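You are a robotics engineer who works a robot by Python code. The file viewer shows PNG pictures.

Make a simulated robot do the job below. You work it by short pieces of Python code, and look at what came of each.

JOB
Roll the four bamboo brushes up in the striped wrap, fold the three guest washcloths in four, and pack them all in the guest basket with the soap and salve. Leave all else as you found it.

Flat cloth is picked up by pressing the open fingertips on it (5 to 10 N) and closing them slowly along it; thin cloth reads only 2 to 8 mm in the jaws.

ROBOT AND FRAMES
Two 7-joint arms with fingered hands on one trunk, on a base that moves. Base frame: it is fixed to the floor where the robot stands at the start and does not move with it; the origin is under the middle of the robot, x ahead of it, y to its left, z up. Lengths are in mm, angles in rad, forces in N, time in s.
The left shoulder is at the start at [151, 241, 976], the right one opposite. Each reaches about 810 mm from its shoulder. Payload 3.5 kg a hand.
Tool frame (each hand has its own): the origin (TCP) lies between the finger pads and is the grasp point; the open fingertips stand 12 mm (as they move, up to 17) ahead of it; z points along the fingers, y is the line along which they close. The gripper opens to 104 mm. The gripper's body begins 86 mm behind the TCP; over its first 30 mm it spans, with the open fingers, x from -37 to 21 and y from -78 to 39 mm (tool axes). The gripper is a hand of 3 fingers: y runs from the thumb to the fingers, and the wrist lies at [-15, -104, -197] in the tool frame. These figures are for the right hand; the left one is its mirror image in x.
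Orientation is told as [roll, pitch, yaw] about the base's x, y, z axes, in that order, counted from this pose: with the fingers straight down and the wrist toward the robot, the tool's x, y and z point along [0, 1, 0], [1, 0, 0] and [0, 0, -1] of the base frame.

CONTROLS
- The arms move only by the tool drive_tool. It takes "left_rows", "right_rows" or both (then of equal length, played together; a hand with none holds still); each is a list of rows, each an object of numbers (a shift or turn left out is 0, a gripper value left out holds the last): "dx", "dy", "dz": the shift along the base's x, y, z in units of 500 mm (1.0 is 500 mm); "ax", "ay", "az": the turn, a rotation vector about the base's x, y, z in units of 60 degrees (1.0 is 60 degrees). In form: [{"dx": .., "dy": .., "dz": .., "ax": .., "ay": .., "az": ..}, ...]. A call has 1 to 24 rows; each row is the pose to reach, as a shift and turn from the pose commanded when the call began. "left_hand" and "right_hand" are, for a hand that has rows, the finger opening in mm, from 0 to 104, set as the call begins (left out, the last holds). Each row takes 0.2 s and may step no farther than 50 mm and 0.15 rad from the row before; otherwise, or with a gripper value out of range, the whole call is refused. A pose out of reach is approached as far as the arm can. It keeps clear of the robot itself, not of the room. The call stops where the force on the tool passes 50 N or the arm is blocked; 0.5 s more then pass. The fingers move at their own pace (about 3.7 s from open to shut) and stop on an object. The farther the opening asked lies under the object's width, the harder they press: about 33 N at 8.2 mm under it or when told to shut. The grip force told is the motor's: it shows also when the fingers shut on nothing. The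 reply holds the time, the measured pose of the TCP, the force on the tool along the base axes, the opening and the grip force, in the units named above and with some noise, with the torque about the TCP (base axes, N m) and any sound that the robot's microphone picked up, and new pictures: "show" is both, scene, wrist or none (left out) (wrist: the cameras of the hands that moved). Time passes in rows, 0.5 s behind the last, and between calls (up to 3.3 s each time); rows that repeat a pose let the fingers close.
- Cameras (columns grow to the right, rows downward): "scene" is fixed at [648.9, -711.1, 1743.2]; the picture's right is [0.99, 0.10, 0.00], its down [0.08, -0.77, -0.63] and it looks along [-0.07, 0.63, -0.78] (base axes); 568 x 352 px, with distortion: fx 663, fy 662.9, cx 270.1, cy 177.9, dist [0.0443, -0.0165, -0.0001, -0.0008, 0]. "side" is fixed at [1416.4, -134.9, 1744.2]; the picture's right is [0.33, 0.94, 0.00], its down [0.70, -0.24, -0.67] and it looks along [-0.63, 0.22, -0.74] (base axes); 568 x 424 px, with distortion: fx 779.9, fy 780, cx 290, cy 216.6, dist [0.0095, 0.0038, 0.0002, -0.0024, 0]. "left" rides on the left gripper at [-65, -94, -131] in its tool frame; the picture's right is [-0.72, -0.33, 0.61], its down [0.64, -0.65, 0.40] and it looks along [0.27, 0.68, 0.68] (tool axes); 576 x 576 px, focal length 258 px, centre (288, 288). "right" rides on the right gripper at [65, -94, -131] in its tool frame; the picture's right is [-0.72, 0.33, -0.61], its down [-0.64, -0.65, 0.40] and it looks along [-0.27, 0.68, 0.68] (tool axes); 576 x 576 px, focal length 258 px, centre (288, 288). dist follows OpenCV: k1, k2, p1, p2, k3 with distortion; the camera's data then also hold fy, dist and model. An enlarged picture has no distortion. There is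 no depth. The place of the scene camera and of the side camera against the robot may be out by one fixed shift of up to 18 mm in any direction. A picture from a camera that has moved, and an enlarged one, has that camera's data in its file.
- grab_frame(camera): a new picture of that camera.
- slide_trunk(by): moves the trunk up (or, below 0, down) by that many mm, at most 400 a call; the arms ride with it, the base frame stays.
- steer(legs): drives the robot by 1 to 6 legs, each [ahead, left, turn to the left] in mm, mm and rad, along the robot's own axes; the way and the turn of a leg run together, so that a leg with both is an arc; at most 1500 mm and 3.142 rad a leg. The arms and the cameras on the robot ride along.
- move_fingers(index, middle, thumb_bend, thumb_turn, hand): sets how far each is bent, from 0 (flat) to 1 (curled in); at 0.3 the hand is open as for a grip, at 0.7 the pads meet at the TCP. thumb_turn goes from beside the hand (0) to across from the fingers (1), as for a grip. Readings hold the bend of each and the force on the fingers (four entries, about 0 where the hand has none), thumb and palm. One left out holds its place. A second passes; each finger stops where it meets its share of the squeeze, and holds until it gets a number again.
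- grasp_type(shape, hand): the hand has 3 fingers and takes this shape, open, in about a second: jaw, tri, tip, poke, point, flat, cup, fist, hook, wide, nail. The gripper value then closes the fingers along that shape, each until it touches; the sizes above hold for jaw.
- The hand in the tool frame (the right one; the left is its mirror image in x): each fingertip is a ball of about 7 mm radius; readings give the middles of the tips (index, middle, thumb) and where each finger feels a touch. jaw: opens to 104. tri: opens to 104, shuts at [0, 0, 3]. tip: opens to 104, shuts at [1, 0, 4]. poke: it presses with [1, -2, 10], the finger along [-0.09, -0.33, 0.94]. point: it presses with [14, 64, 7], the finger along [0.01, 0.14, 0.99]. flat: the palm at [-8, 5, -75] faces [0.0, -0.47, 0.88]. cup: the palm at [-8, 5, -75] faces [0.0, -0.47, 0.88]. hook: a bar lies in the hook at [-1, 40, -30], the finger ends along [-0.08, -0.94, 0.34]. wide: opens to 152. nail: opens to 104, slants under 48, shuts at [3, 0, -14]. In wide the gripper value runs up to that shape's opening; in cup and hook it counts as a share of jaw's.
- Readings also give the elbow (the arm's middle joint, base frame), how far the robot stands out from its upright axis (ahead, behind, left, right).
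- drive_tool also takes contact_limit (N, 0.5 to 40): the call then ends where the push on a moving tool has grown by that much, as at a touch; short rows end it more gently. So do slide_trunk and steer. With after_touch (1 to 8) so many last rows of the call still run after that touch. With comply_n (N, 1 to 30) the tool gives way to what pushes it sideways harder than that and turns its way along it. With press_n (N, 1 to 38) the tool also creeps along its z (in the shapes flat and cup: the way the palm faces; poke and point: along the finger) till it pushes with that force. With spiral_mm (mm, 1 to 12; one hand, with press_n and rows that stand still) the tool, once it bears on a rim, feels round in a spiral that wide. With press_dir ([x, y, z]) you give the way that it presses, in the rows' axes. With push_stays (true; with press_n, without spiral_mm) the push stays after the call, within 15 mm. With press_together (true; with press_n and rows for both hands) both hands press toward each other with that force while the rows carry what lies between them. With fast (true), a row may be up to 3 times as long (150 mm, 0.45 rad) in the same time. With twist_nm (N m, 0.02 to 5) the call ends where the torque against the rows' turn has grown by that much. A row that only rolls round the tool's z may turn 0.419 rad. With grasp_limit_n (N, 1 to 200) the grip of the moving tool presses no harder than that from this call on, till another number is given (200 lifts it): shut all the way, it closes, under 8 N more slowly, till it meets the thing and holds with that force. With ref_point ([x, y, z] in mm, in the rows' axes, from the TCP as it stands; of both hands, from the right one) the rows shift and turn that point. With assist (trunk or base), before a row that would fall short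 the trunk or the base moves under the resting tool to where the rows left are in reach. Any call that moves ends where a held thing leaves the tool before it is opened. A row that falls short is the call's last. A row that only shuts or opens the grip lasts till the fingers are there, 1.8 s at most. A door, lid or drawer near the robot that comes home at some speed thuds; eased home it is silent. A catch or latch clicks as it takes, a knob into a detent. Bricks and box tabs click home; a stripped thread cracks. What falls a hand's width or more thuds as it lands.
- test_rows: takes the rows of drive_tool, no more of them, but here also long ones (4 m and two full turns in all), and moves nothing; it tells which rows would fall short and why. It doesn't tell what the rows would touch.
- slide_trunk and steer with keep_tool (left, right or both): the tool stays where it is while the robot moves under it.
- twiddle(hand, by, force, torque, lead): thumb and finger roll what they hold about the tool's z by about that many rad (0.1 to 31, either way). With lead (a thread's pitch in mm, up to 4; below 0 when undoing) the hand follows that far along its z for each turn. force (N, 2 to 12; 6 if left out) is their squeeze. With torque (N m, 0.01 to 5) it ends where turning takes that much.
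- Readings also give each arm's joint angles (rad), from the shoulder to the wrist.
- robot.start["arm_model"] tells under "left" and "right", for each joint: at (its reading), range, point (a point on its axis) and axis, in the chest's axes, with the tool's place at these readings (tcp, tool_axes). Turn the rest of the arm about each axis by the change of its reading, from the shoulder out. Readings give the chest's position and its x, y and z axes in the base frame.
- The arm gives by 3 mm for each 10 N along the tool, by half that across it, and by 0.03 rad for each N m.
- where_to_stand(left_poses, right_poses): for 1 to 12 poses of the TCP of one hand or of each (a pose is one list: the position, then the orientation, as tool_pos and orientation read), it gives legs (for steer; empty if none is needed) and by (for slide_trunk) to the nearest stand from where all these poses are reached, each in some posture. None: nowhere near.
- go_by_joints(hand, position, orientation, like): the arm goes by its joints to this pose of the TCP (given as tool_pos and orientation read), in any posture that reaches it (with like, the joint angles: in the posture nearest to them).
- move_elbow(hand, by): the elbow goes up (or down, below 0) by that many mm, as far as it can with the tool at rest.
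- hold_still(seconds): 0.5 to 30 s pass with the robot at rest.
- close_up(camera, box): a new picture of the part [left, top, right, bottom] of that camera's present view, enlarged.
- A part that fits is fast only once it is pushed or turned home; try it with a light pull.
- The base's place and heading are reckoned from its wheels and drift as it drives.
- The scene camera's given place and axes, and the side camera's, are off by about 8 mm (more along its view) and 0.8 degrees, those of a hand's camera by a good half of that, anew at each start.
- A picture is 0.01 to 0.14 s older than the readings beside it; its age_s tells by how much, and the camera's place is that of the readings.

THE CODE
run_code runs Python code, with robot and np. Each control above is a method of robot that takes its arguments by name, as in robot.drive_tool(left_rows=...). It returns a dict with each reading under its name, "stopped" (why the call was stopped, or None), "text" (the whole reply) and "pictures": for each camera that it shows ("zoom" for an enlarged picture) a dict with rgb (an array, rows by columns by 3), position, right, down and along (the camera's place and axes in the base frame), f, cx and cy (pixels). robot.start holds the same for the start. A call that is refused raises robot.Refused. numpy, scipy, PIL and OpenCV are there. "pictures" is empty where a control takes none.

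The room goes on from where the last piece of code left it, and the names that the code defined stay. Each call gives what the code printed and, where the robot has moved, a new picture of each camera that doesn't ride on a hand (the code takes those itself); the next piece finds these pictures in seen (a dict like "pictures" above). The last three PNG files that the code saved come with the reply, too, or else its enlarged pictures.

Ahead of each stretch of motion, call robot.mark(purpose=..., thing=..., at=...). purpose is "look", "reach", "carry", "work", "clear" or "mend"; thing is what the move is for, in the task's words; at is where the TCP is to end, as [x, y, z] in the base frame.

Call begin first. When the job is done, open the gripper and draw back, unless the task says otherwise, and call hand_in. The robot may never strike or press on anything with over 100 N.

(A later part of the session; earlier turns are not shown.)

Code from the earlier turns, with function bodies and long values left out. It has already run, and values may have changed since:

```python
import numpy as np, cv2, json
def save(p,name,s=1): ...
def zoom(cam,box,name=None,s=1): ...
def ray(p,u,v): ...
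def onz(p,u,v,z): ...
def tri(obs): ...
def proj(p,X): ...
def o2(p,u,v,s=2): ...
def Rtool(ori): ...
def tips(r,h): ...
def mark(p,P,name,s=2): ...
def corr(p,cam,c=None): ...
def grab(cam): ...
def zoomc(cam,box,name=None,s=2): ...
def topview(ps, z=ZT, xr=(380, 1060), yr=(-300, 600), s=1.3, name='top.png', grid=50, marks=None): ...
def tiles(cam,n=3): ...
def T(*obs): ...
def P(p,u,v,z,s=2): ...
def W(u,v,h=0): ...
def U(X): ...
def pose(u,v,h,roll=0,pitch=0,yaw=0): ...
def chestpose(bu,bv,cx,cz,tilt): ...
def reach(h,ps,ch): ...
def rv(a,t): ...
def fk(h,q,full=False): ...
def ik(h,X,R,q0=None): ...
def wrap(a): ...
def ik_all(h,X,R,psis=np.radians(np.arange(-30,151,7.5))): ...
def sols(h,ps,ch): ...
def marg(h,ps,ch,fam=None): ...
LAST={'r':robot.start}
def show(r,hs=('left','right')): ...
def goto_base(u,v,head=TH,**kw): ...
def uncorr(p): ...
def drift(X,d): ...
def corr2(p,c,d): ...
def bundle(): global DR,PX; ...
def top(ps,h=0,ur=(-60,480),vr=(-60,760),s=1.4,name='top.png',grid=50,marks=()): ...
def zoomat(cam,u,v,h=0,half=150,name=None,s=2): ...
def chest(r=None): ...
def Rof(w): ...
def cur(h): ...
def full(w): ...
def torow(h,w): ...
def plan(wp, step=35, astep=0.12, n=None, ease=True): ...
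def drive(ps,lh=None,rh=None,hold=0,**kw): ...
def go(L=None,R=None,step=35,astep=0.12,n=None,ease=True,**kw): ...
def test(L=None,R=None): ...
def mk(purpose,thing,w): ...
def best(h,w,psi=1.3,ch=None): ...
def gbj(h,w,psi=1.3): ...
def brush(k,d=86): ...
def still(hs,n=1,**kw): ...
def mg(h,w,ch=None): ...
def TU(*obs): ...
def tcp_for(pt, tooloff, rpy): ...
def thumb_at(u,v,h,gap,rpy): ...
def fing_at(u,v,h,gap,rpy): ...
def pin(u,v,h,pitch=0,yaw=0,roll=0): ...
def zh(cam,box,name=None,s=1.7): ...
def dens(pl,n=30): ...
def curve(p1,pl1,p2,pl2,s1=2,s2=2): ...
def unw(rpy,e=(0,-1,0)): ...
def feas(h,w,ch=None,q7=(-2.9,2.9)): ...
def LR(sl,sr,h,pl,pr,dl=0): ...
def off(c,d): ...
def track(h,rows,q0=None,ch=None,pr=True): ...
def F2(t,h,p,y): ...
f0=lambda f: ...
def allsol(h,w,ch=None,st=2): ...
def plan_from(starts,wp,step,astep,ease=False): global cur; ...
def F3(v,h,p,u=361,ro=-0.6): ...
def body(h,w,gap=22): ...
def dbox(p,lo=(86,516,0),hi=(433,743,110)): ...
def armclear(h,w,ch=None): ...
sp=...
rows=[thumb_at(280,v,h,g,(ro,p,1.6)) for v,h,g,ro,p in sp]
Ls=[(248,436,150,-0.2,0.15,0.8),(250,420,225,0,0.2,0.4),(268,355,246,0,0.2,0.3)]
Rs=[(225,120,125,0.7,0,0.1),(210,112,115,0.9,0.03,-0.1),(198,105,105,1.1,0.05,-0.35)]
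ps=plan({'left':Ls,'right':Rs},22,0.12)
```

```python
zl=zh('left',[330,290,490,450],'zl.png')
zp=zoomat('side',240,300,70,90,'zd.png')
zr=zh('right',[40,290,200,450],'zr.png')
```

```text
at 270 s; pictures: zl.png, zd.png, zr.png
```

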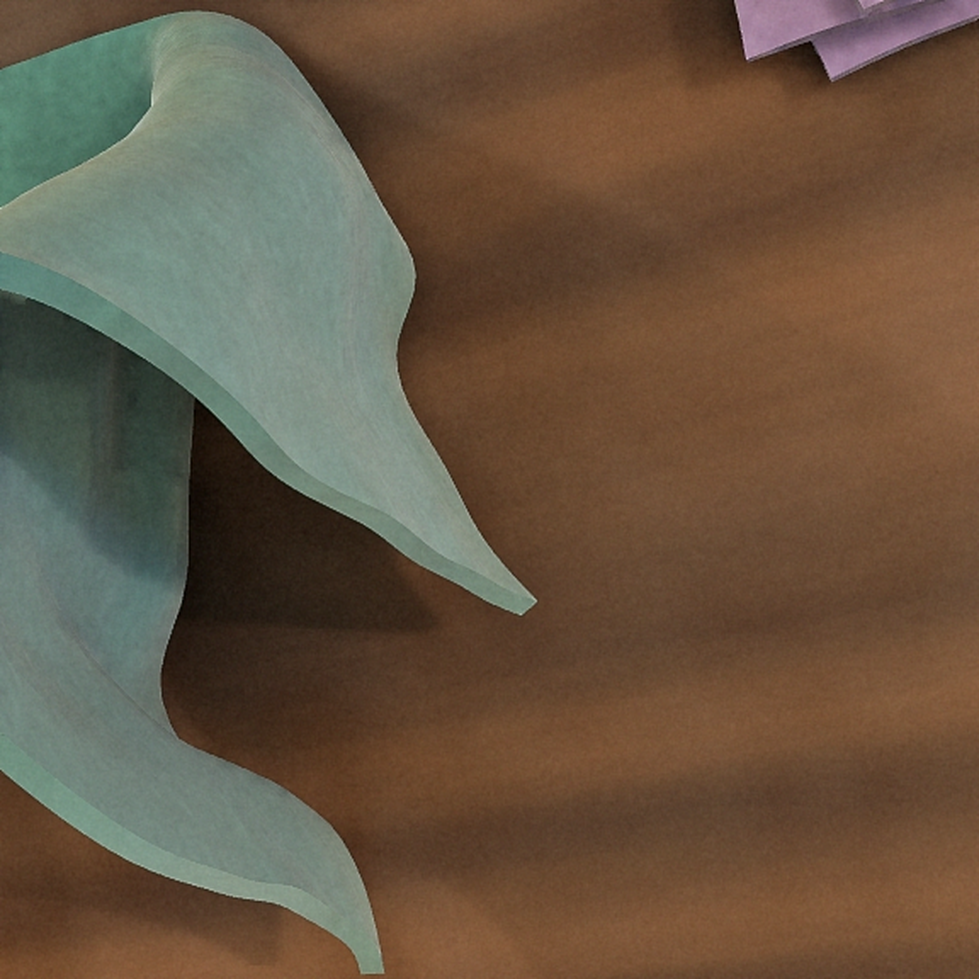

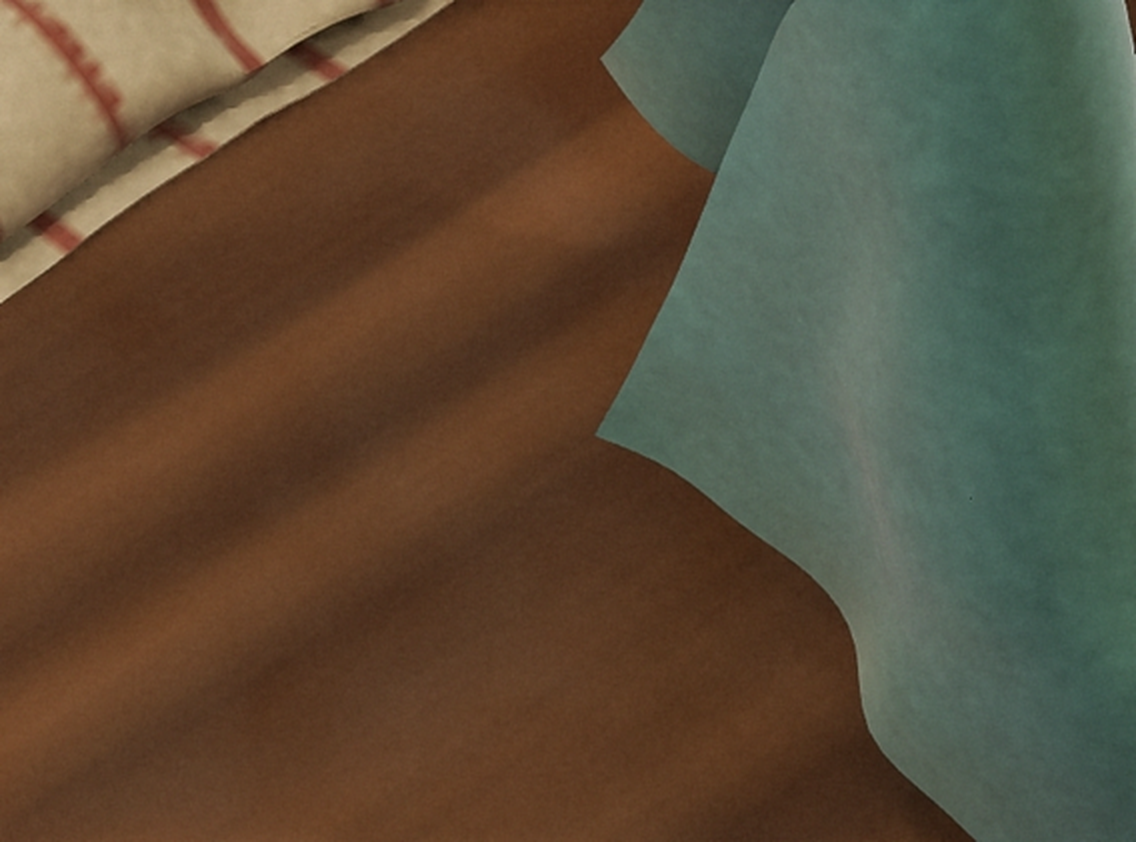

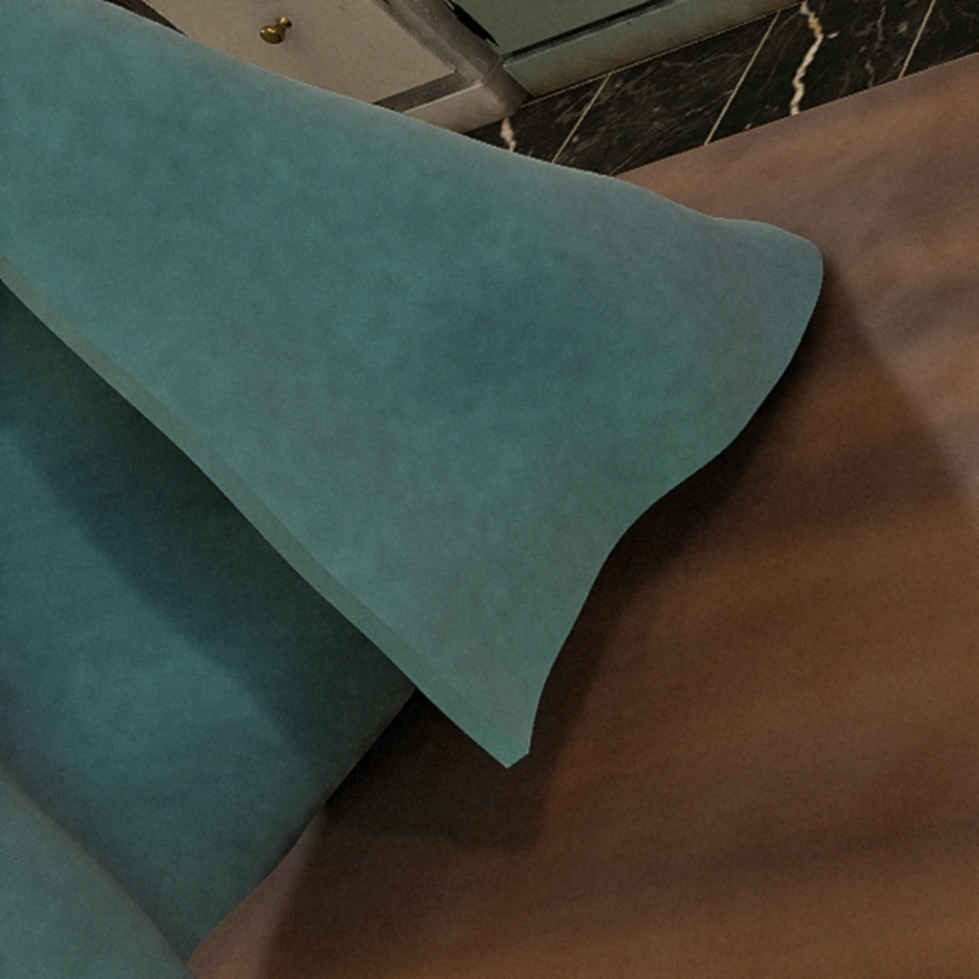

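```python
T1,e=TU((zl,536,601,1.7),(zp,596,435,2),(zr,528,753,1.7)); print(T1,e)
ne=curve(zp,[(596,435),(640,350),(680,270),(715,178),(755,80)],zr,[(528,753),(440,672),(340,582),(220,462),(110,355),(0,255)],2,1.7); print(ne)
le=curve(zp,[(596,435),(670,467),(740,520),(810,572),(855,640)],zr,[(528,753),(540,695),(575,620),(610,550),(660,497),(730,445),(790,360),(822,270)],2,1.7); print(le)
a=ne[2,:3]-ne[0,:3]; a/=np.linalg.norm(a); b=le[2,:3]-le[0,:3]; b/=np.linalg.norm(b); nrm=np.cross(b,a); nrm/=np.linalg.norm(nrm); print(a,b,nrm,a@b)
pp=T1+16*(a+b)-2*nrm; print(pp, 'yaw',np.arctan2(nrm[1],nrm[0]),'pitch',-np.arcsin(nrm[2]))
for o in [(1.15,-0.1,-0.9),(1.15,-0.1,-0.7),(1.0,-0.1,-0.8)]:
    print(o); allsol('right',tuple(pp)+o)
```

```text
[219.8 325.1  29.9] [0.9, 1.9, 2.1]
[[219.3 324.8  30.    3.9]
 [223.6 329.5  49.8   0.2]
 [229.2 332.4  73.5   0.2]
 [235.6 333.  102.2   0. ]
 [241.9 334.4 130.5   0.1]]
[[227.3 316.8  41.3   0.1]
 [236.8 324.8  35.4   0. ]
 [251.8 326.9  34.1   0. ]
 [264.7 330.9  29.5   0.1]
 [277.2 329.7  24.7   0.1]]
[0.22 0.17 0.96] [ 0.89  0.37 -0.26] [ 0.4  -0.91  0.07] 0.004916540750356651
[236.78 335.5   40.95] yaw -1.1608841514400252 pitch -0.06942730018016777
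(1.15, -0.1, -0.9)
-7 0.03 [ 0.15 -0.38 -0.9   1.31 -1.5  -0.99  2.6 ] [-141.   80.  120.]
7 0.11 [ 0.28 -0.29 -1.07  1.31 -1.31 -1.16  2.63] [-107.   59.  114.]
22 0.17 [ 0.43 -0.23 -1.24  1.31 -1.13 -1.31  2.69] [-70.  43. 116.]
38 0.21 [ 0.58 -0.19 -1.43  1.31 -0.94 -1.45  2.78] [-33.  33. 126.]
53 0.12 [ 0.73 -0.19 -1.61  1.31 -0.74 -1.58  2.89] [  3.  31. 144.]
98 0.05 [ 1.18 -0.32 -2.14  1.31 -0.07 -1.78 -2.95] [ 77.  66. 229.]
(1.15, -0.1, -0.7)
-15 0.06 [ 0.04 -0.34 -0.76  1.47 -1.42 -0.65  2.37] [-167.   68.  116.]
0 0.17 [ 0.17 -0.23 -0.92  1.47 -1.28 -0.83  2.43] [-134.   39.  105.]
15 0.26 [ 0.32 -0.14 -1.1   1.47 -1.14 -1.    2.51] [-96.  16. 102.]
30 0.32 [ 0.47 -0.08 -1.28  1.47 -1.   -1.16  2.61] [-55.  -1. 109.]
45 0.27 [ 0.64 -0.05 -1.47  1.47 -0.85 -1.3   2.73] [-14. -10. 125.]
60 0.14 [ 0.81 -0.04 -1.66  1.47 -0.69 -1.43  2.86] [ 25. -11. 148.]
105 0.08 [ 1.28 -0.23 -2.21  1.47 -0.12 -1.64 -2.93] [101.  37. 245.]
120 0.06 [ 1.41 -0.34 -2.37  1.47  0.08 -1.65 -2.74] [107.  65. 279.]
(1.0, -0.1, -0.8)
-7 0.04 [ 0.14 -0.36 -0.88  1.43 -1.28 -0.98  2.26] [-141.   76.  119.]
7 0.13 [ 0.29 -0.27 -1.04  1.43 -1.12 -1.15  2.33] [-105.   52.  112.]
22 0.2 [ 0.44 -0.2  -1.21  1.43 -0.96 -1.3   2.43] [-65.  33. 114.]
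38 0.25 [ 0.6  -0.15 -1.38  1.43 -0.79 -1.44  2.55] [-25.  21. 126.]
53 0.26 [ 0.77 -0.14 -1.56  1.43 -0.61 -1.55  2.68] [ 14.  17. 147.]
68 0.17 [ 0.93 -0.15 -1.74  1.43 -0.42 -1.64  2.84] [ 48.  20. 174.]
112 0.05 [ 1.39 -0.36 -2.25  1.43  0.23 -1.69 -2.92] [103.  73. 278.]
at 270 s; pictures: none, as the robot has not moved
```

```python
o=(1.12,-0.03,-0.78)
g=tcp_for((237,334.5,42),(0,-1,4),o); print(g)
Rs=[(180,220,92,1.12,0,-0.6),(180,300,66,1.12,-0.02,-0.74),np.r_[(204,322,52),o],g]
ps=plan({'right':Rs},[32,24,14,10],0.1); oo=track('right',ps['right'],pr=False); print(len(oo),max(x[2] for x in oo),min(x[1] for x in oo),oo[-1])
print([U(W(*w[:3])+Rof(w)@np.array([0,-26,3])).round(0).tolist() for w in ps['right'][-7:]])
print([U(W(*w[:3])+Rof(w)@np.array([-11,25,4])).round(0).tolist() for w in ps['right'][-7:]])
test(R=Rs)
```

```text
[235.14 331.27  43.77   1.12  -0.03  -0.78]
15 0.33 0.01 (-15, np.float64(0.03), np.float64(0.02), array([ 0.04, -0.37, -0.79,  1.49, -1.35, -0.78,  2.35]))
[[168.0, 329.0, 59.0], [179.0, 338.0, 53.0], [190.0, 343.0, 49.0], [198.0, 347.0, 46.0], [206.0, 349.0, 44.0], [213.0, 351.0, 42.0], [219.0, 351.0, 42.0]]
[[202.0, 291.0, 50.0], [213.0, 299.0, 44.0], [223.0, 304.0, 40.0], [232.0, 308.0, 37.0], [239.0, 311.0, 35.0], [246.0, 312.0, 34.0], [252.0, 313.0, 33.0]]
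every row is in reach
right fingertips at the last pose, as now bent (base frame): [[747.0, 154.0, 793.0], [744.0, 147.0, 778.0], [699.0, 171.0, 787.0]]
at 270 s; pictures: scene, side
```

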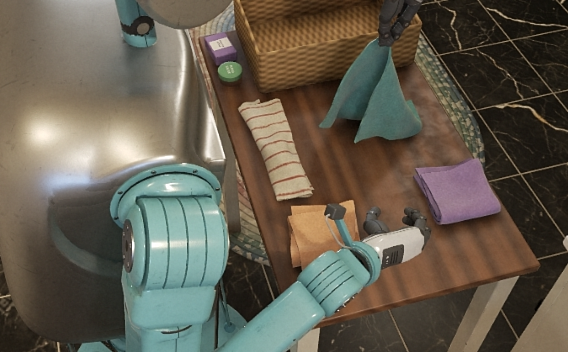

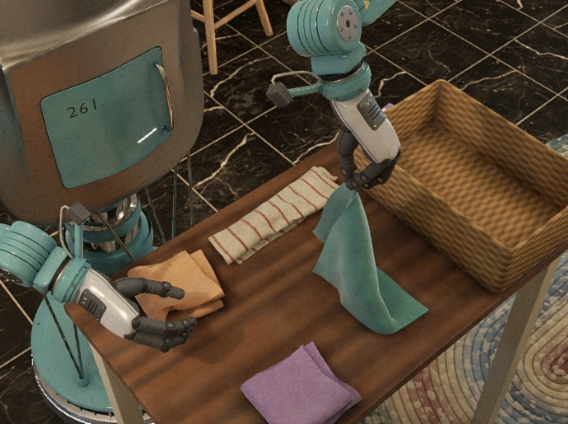

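```python
mk('reach','teal guest washcloth',g[:3])
r=drive(ps)
zl=zh('left',[330,290,490,450],'zl.png')
zp=zoomat('side',240,320,50,90,'zd.png')
zr=zh('right',[170,220,410,460],'zr.png')
```

```text
t 275.4 stopped: None 
  right uvh [235.3 331.3  44.3] rpy [ 1.12 -0.03 -0.78] F [-0.3 -0.7 -1.5] gap 35.8 grip 0.1 q [ 0.64 -0.08 -1.45  1.48 -0.78 -1.4   2.73] elb [-15.  -0. 127.]
   ["right joints allow a turn about the tool's z of: [0.524, -3.84]"]
at 275 s; pictures: scene, side, zl.png, zd.png, zr.png
```

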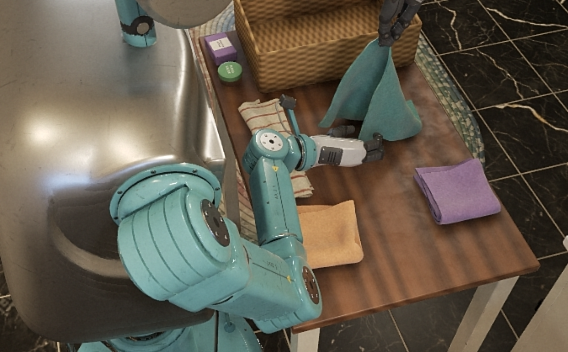

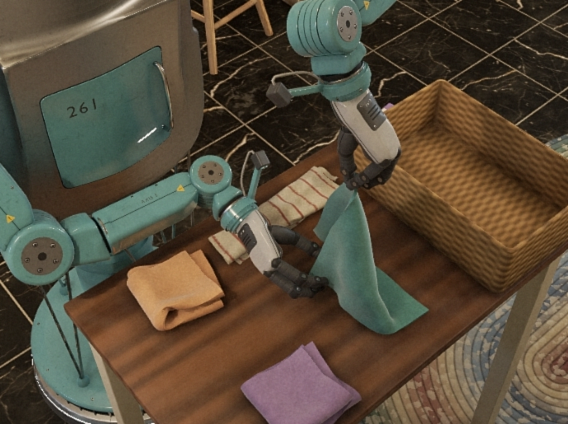

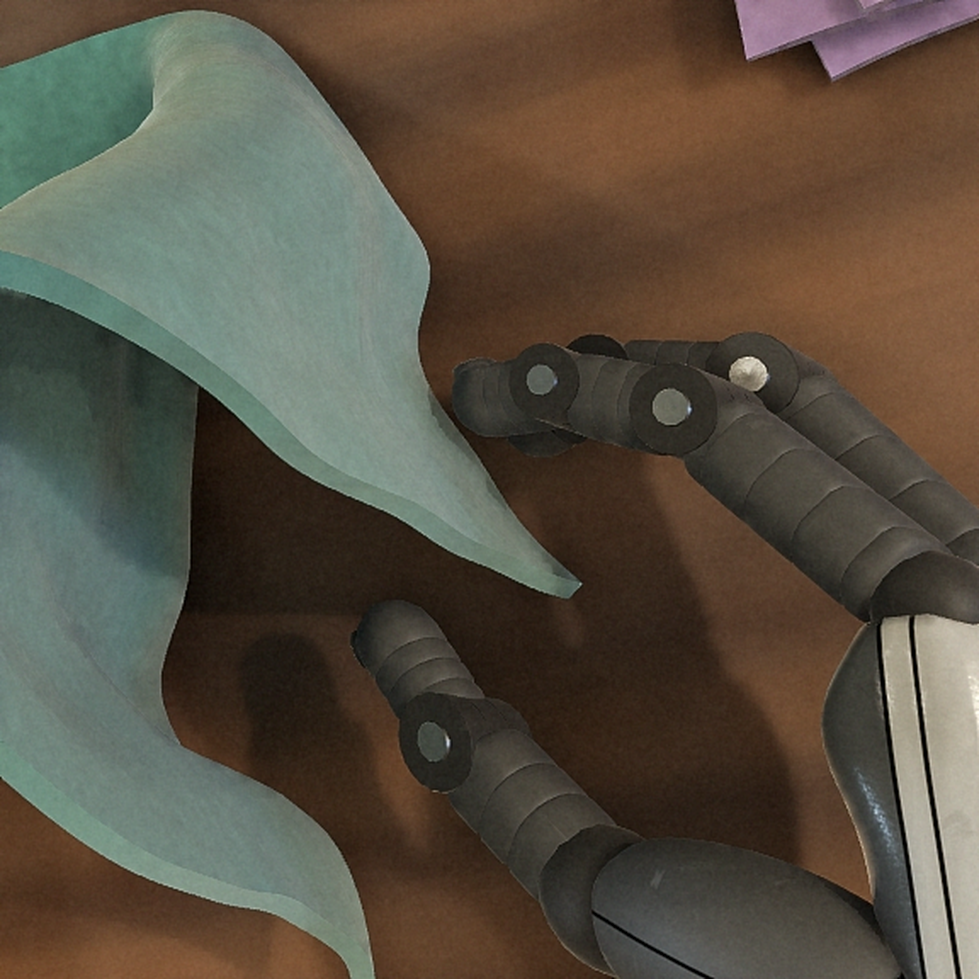

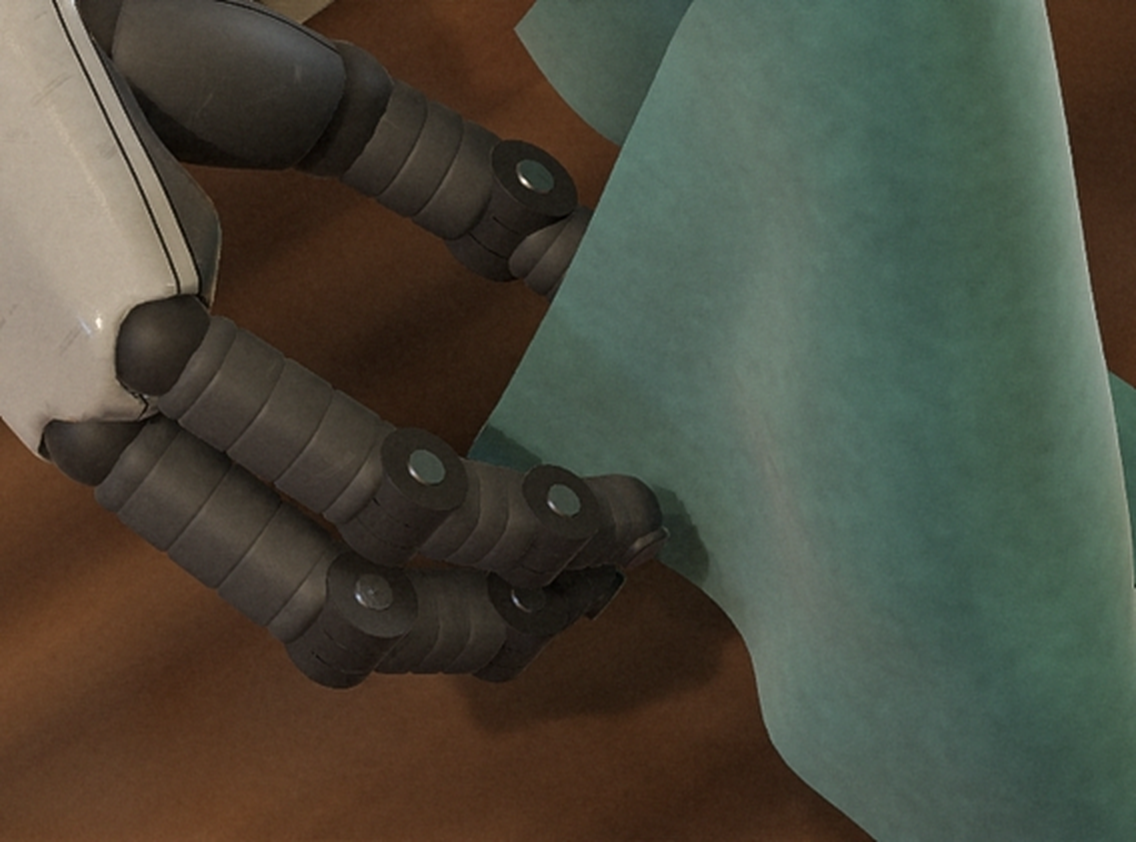

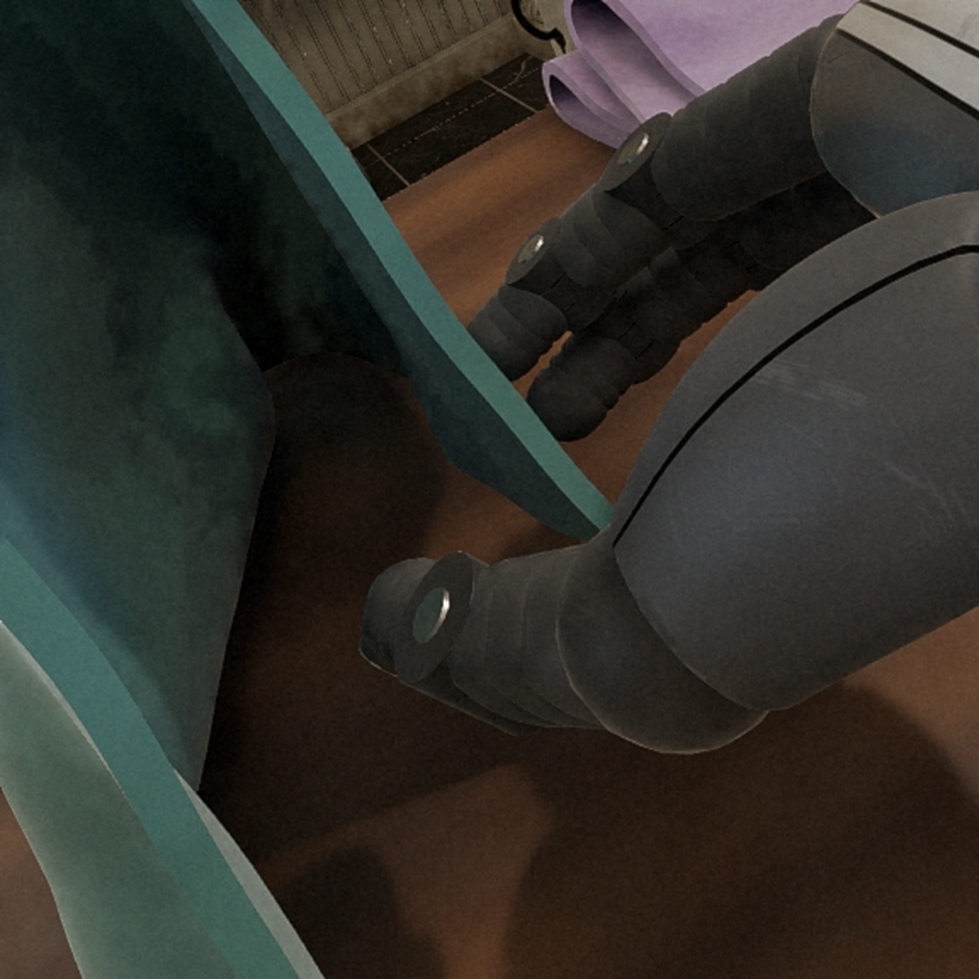

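```python
c=cur('right')
r=drive({'right':[off(c,(0.7*k,-0.7*k,0)) for k in (1,2,3,4,4,4,4)]},rh=0,grasp_limit_n=20)
Ls=np.array([(258,362,262,-0.1,0.3,0.22),(232,352,282,-0.28,0.42,0.1),(205,305,285,-0.4,0.45,0),(180,196,275,-0.4,0.45,0)])
rel=np.array([(-25,-85,-180),(-12,-170,-108),(0,-202,-25),(0,-205,0)])
Rs=np.c_[Ls[:,:3]+rel,[(1.05,0.05,-0.55),(0.8,0.25,-0.25),(0.5,0.4,-0.05),(0.42,0.45,0)]]
ps=plan({'left':list(Ls),'right':list(Rs)},27,0.11); print(np.linalg.norm(ps['left'][:,:3]-ps['right'][:,:3],axis=1).round(0))
for h in ps: print([(lambda f:f and f[0])(feas(h,w)) for w in ps[h]])
test(L=list(Ls),R=list(Rs))
zr=zh('right',[170,220,410,460],'zr.png')
zl=zh('left',[240,270,380,410],'zl.png')
```

```text
t 278.9 stopped: None 
  right uvh [238.3 328.7  44.3] rpy [ 1.12 -0.03 -0.78] F [-0.6 -0.3 -0.8] gap 0.0 grip 20.1 q [ 0.64 -0.07 -1.44  1.49 -0.78 -1.39  2.72] elb [-14.  -2. 127.]
   ["right joints allow a turn about the tool's z of: [0.524, -3.84]"]
[203. 202. 201. 199. 199. 198. 199. 201. 203. 201. 200. 201. 205. 208. 209. 208. 207. 205.]
[0.52, 0.53, 0.54, 0.54, 0.54, 0.54, 0.54, 0.53, 0.52, 0.5, 0.48, 0.46, 0.45, 0.43, 0.43, 0.43, 0.44, 0.46]
[0.41, 0.5, 0.59, 0.49, 0.39, 0.31, 0.25, 0.22, 0.22, 0.25, 0.3, 0.34, 0.36, 0.36, 0.36, 0.36, 0.36, 0.36]
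every row is in reach
left fingertips at the last pose, as now bent (base frame): [[720.0, 7.0, 1021.0], [716.0, 18.0, 1011.0], [711.0, 9.0, 1019.0]]
right fingertips at the last pose, as now bent (base frame): [[795.0, -172.0, 1016.0], [794.0, -190.0, 1012.0], [784.0, -182.0, 1020.0]]
at 279 s; pictures: scene, side, zr.png, zl.png
```

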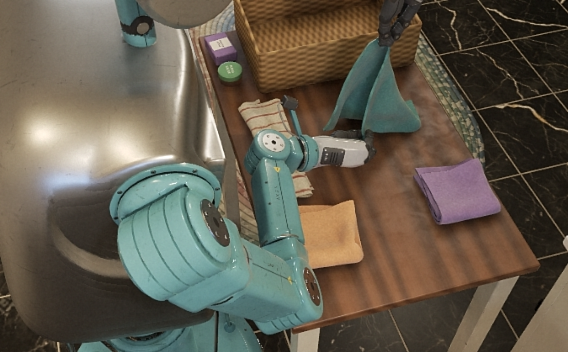

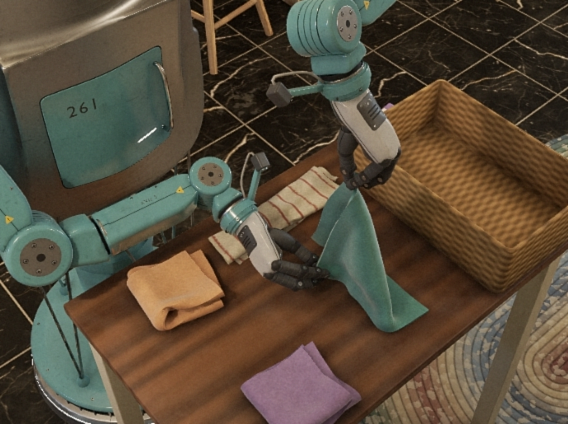

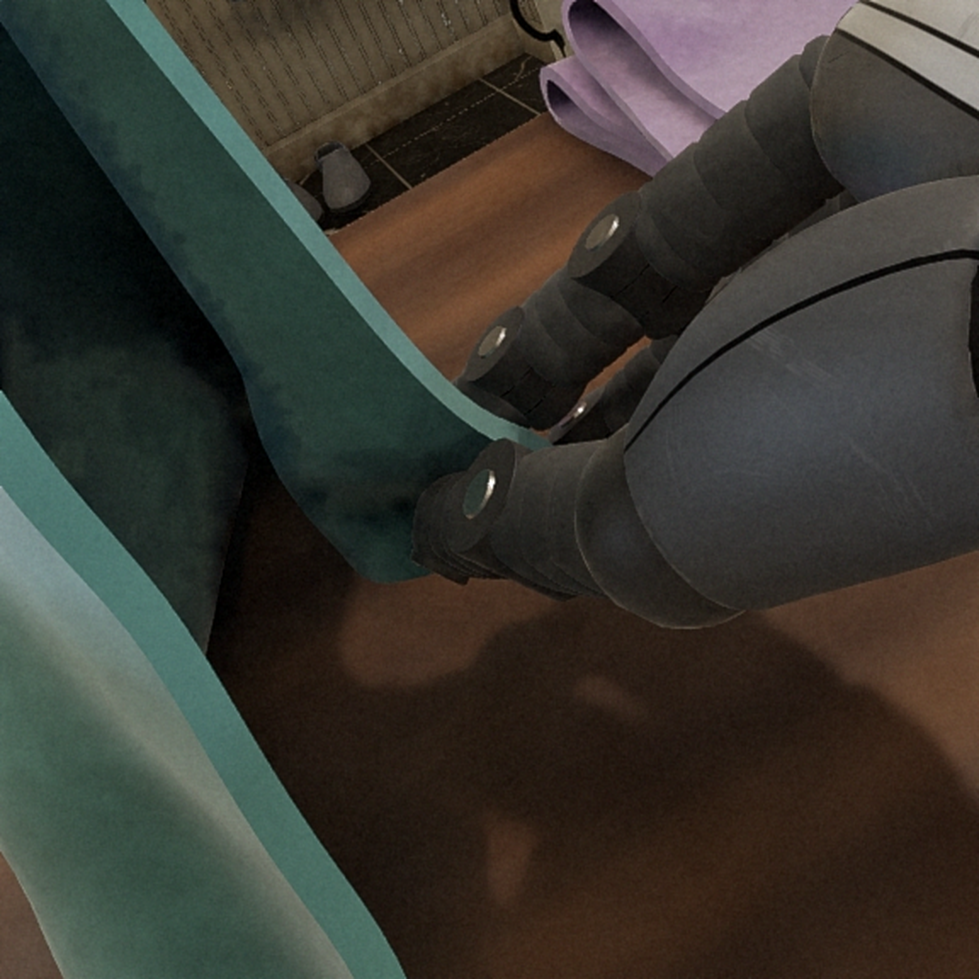

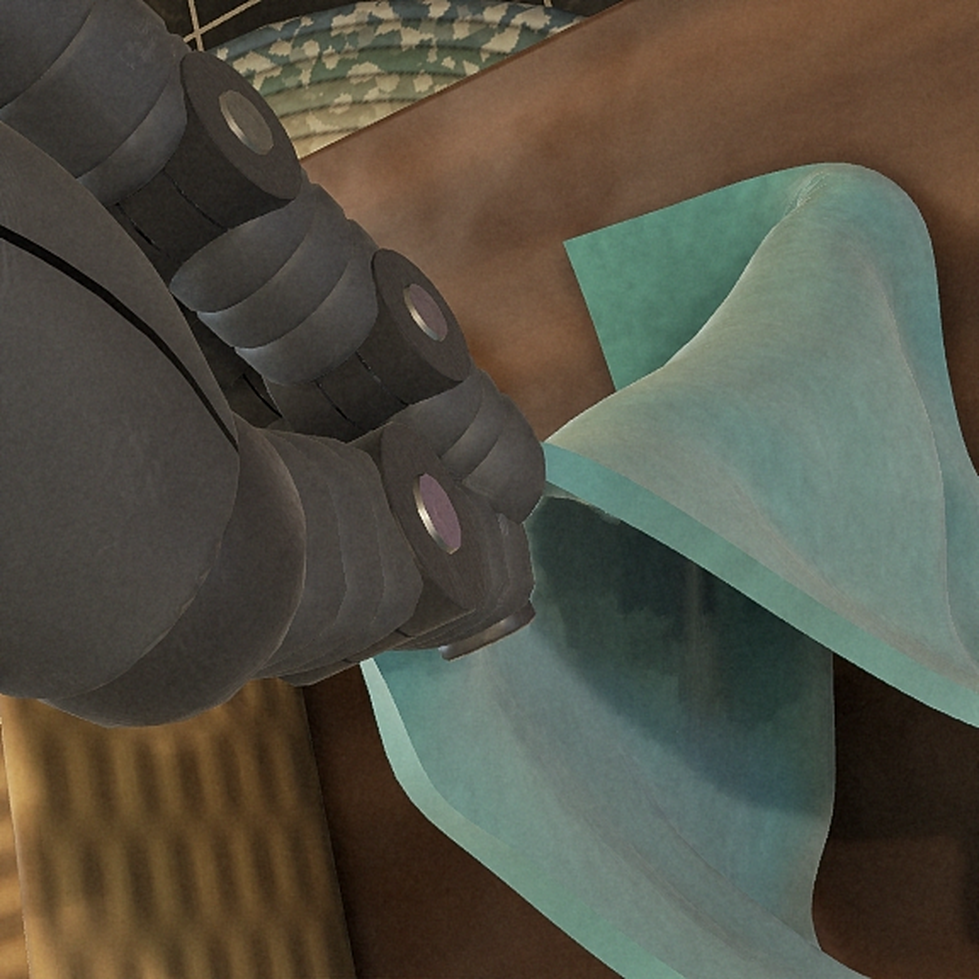

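```python
d=ps['right'][:,:3]-ps['left'][:,:3]; nn=np.linalg.norm(d,axis=1); ps['right'][:,:3]=ps['left'][:,:3]+d*(np.minimum(nn,204)/nn)[:,None]
mk('work','teal guest washcloth',ps['right'][-1][:3])
r=drive(ps)
zp=zoomat('side',190,95,150,200,'zd.png')
l=grab('left');r_=grab('right')
save(l,'l.png',1.6);save(r_,'r.png',1.6)
```

```text
t 283.0 stopped: None 
  left uvh [180.  195.2 274.9] rpy [-0.4   0.44 -0.  ] F [-1.5 -1.   1.9] gap 0.0 grip 20.2 q [ 1.91  0.55 -1.44  2.06  1.56 -1.36  1.75] elb [123. 561. 438.]
  right uvh [179.7  -8.5 274.5] rpy [0.42 0.45 0.  ] F [ 0.6  1.7 -1.8] gap 0.0 grip 20.1 q [ 1.4   1.06 -0.84  2.16  1.63 -1.61  1.26] elb [  12. -307.  355.]
   ["left joints allow a turn about the tool's z of: [3.84, -2.094]", "right joints allow a turn about the tool's z of: [2.443, -2.793]"]
at 284 s; pictures: scene, side, zd.png, l.png, r.png
```

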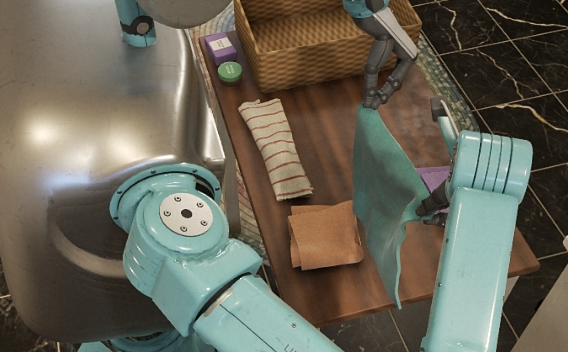

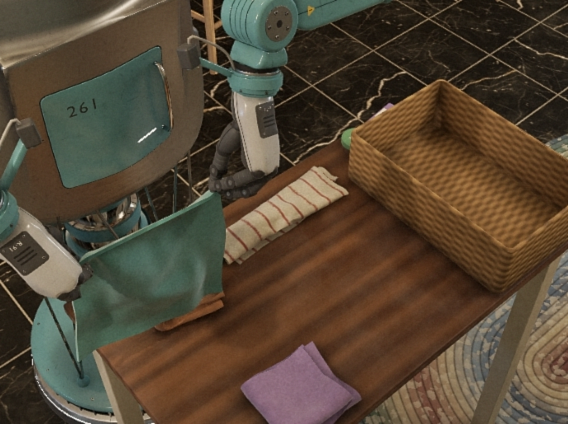

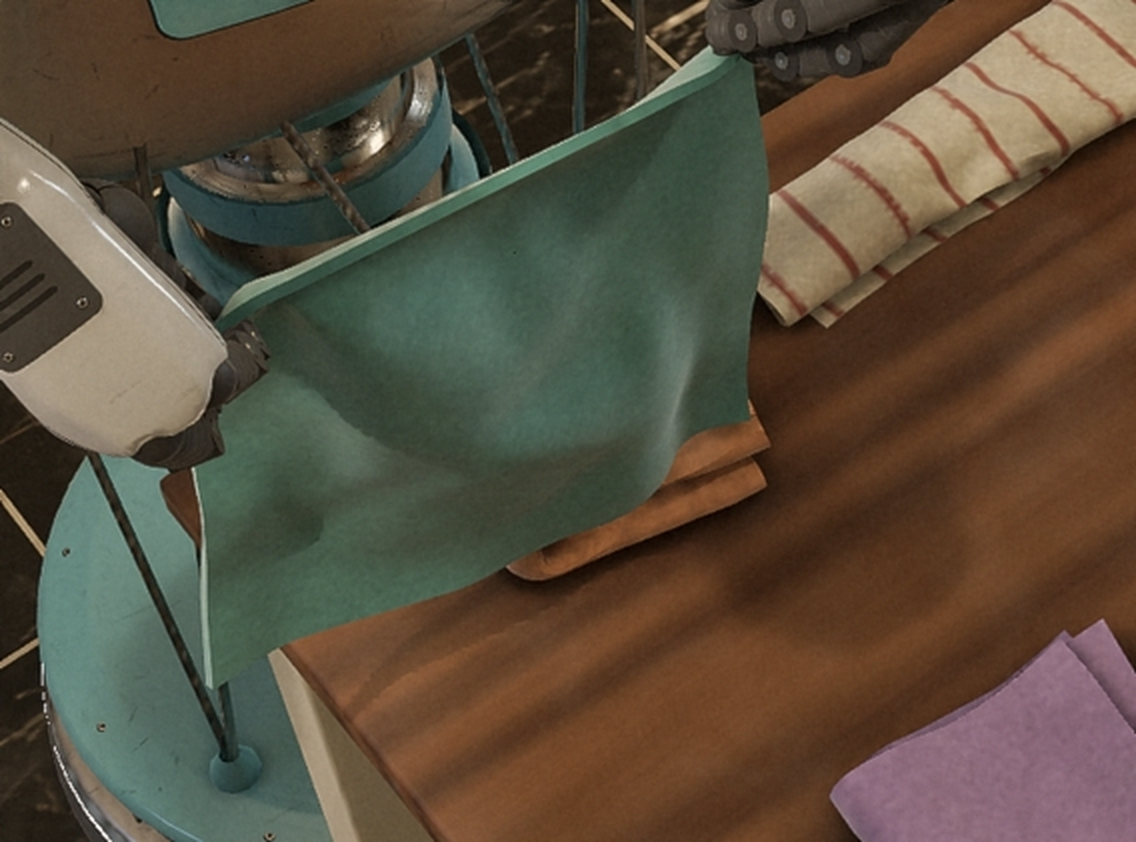

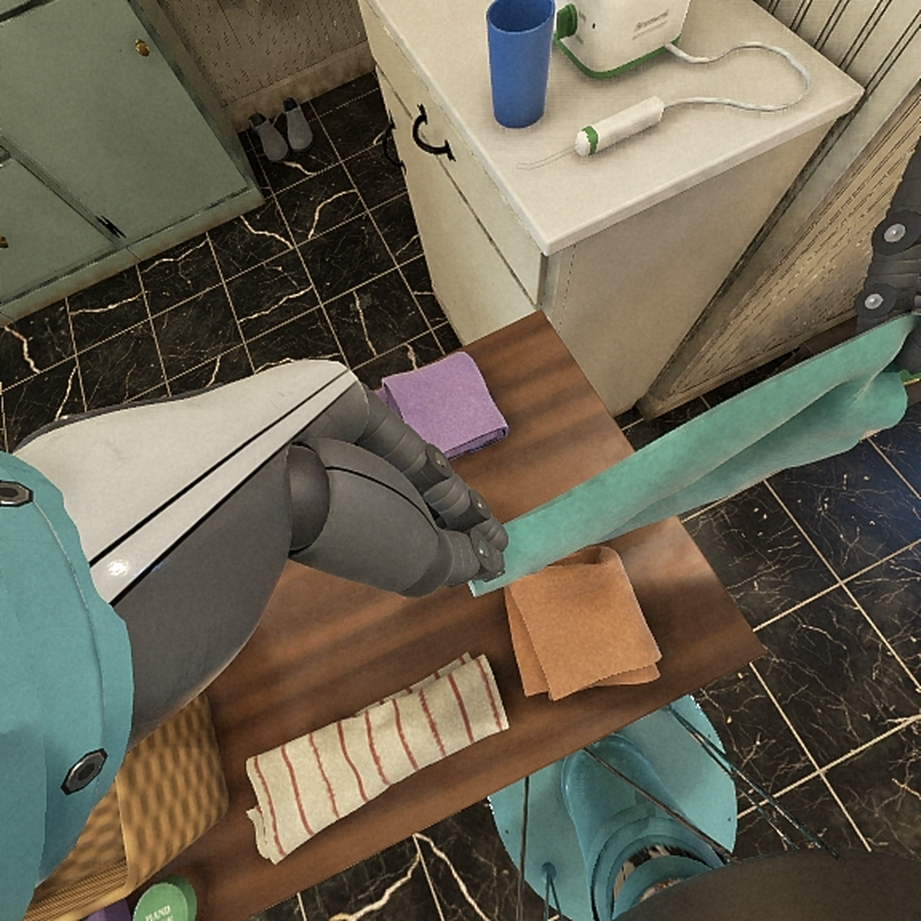

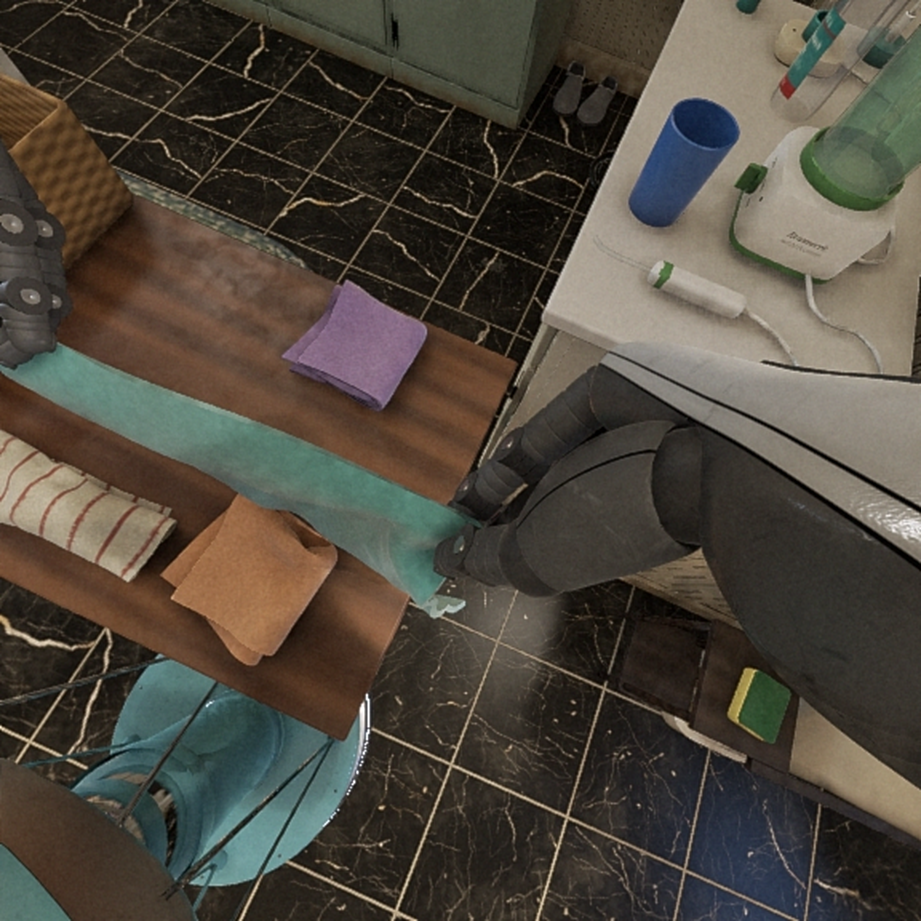

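```python
zp=zoomat('side',190,105,160,220,'zd.png')
zq=zoomat('scene',190,105,150,230,'zs.png')
zr=zh('right',[0,170,320,490],'zr.png')
```

```text
at 285 s; pictures: zd.png, zs.png, zr.png
```

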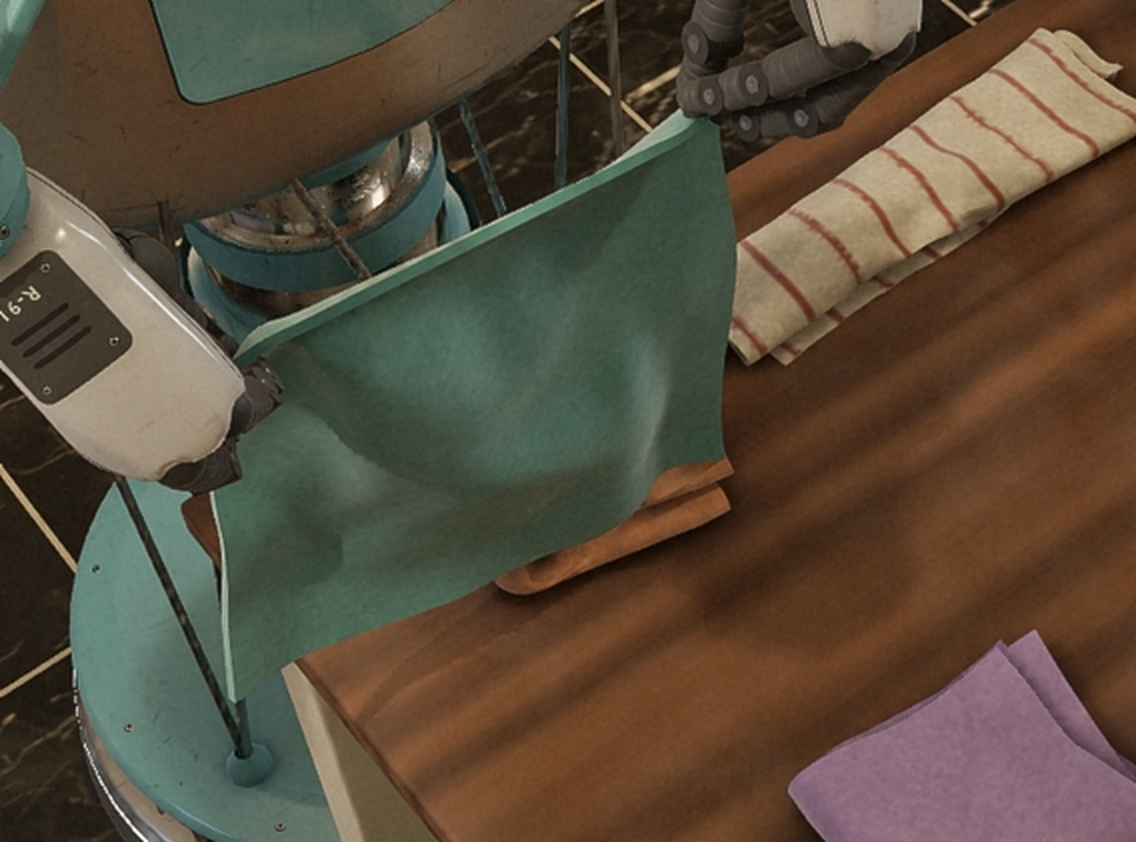

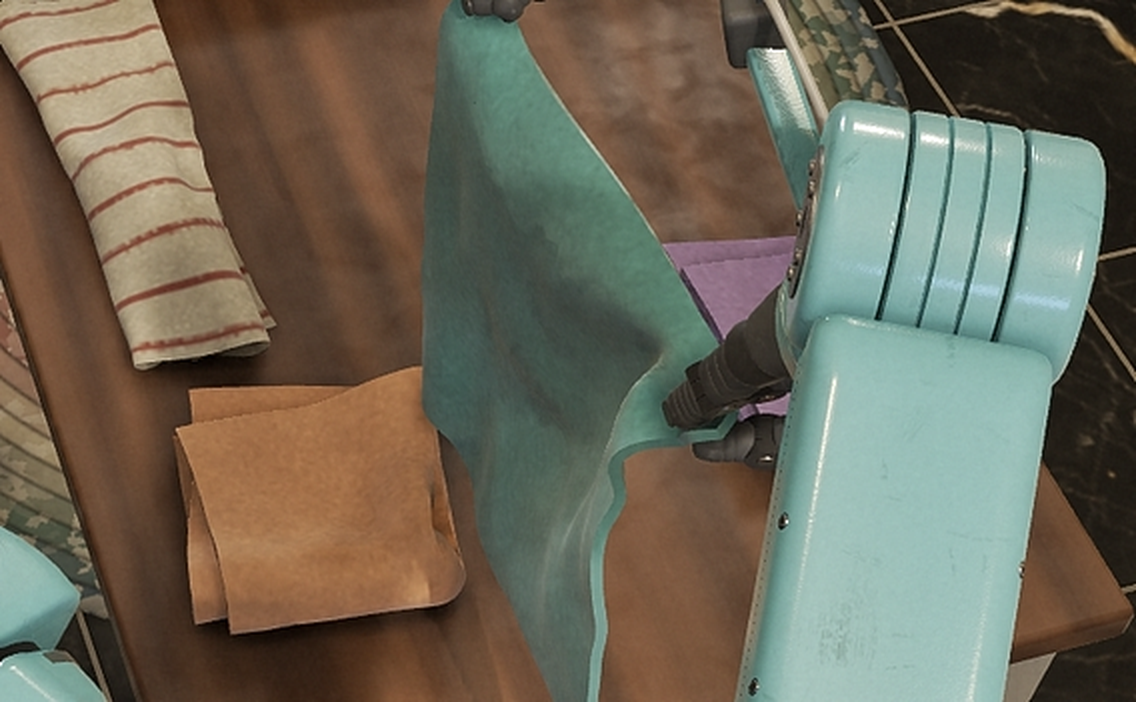

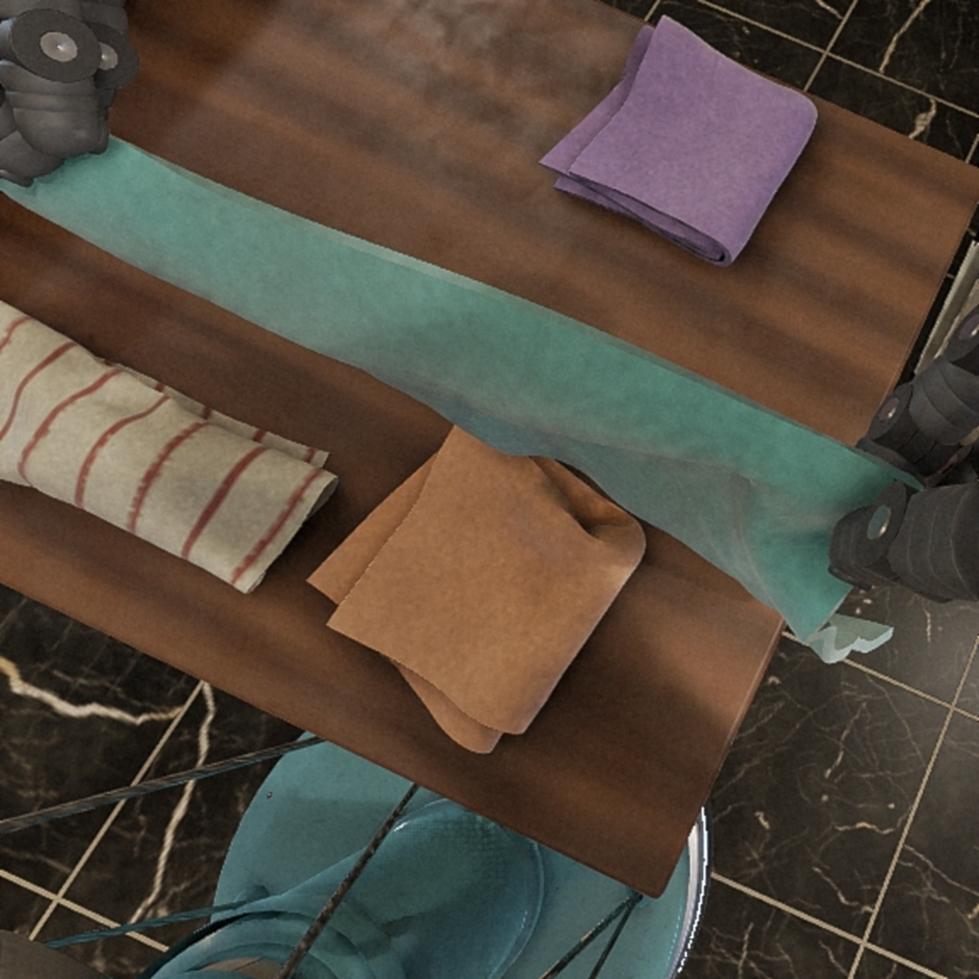

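```python
print('T4',TU((zp,233,700,2),(zr,892,633,1.7)))
print('rim',curve(zp,[(725,460),(670,470),(640,510),(590,540),(500,580),(400,620),(300,660)],zq,[(424,400),(430,425),(455,445),(472,485),(480,540),(505,600),(530,650),(552,700)]))
print('purple corners',TU((zp,1035,630,2),(zr,540,162,1.7)),TU((zp,1003,642,2),(zr,555,188,1.7)),TU((zp,790,790,2),(zr,728,262,1.7)))
print('T2',TU((zp,712,118,2),(l,470,588,1.6)))
```

```text
T4 (array([156.1, -42.8,  72.3]), [0.8, 0.8])
rim [[163.  187.   27.8  12.2]
 [157.6 166.1  42.4   0.2]
 [164.7 144.5  39.6   0.1]
 [163.7 118.7  39.7   0. ]
 [156.5  77.4  40.7   0.2]
 [154.3  31.5  53.4   0.1]
 [150.9  -7.4  67.4  11.1]]
purple corners (array([310.2, 245.7,  16.7]), [1.4, 1.4]) (array([302.2, 234.3,   8.6]), [0.9, 0.9]) (array([302.8, 119.3,  15.7]), [2.0, 2.0])
T2 (array([163.4, 205.9, 243.1]), [3.6, 3.6])
at 285 s; pictures: none, as the robot has not moved
```

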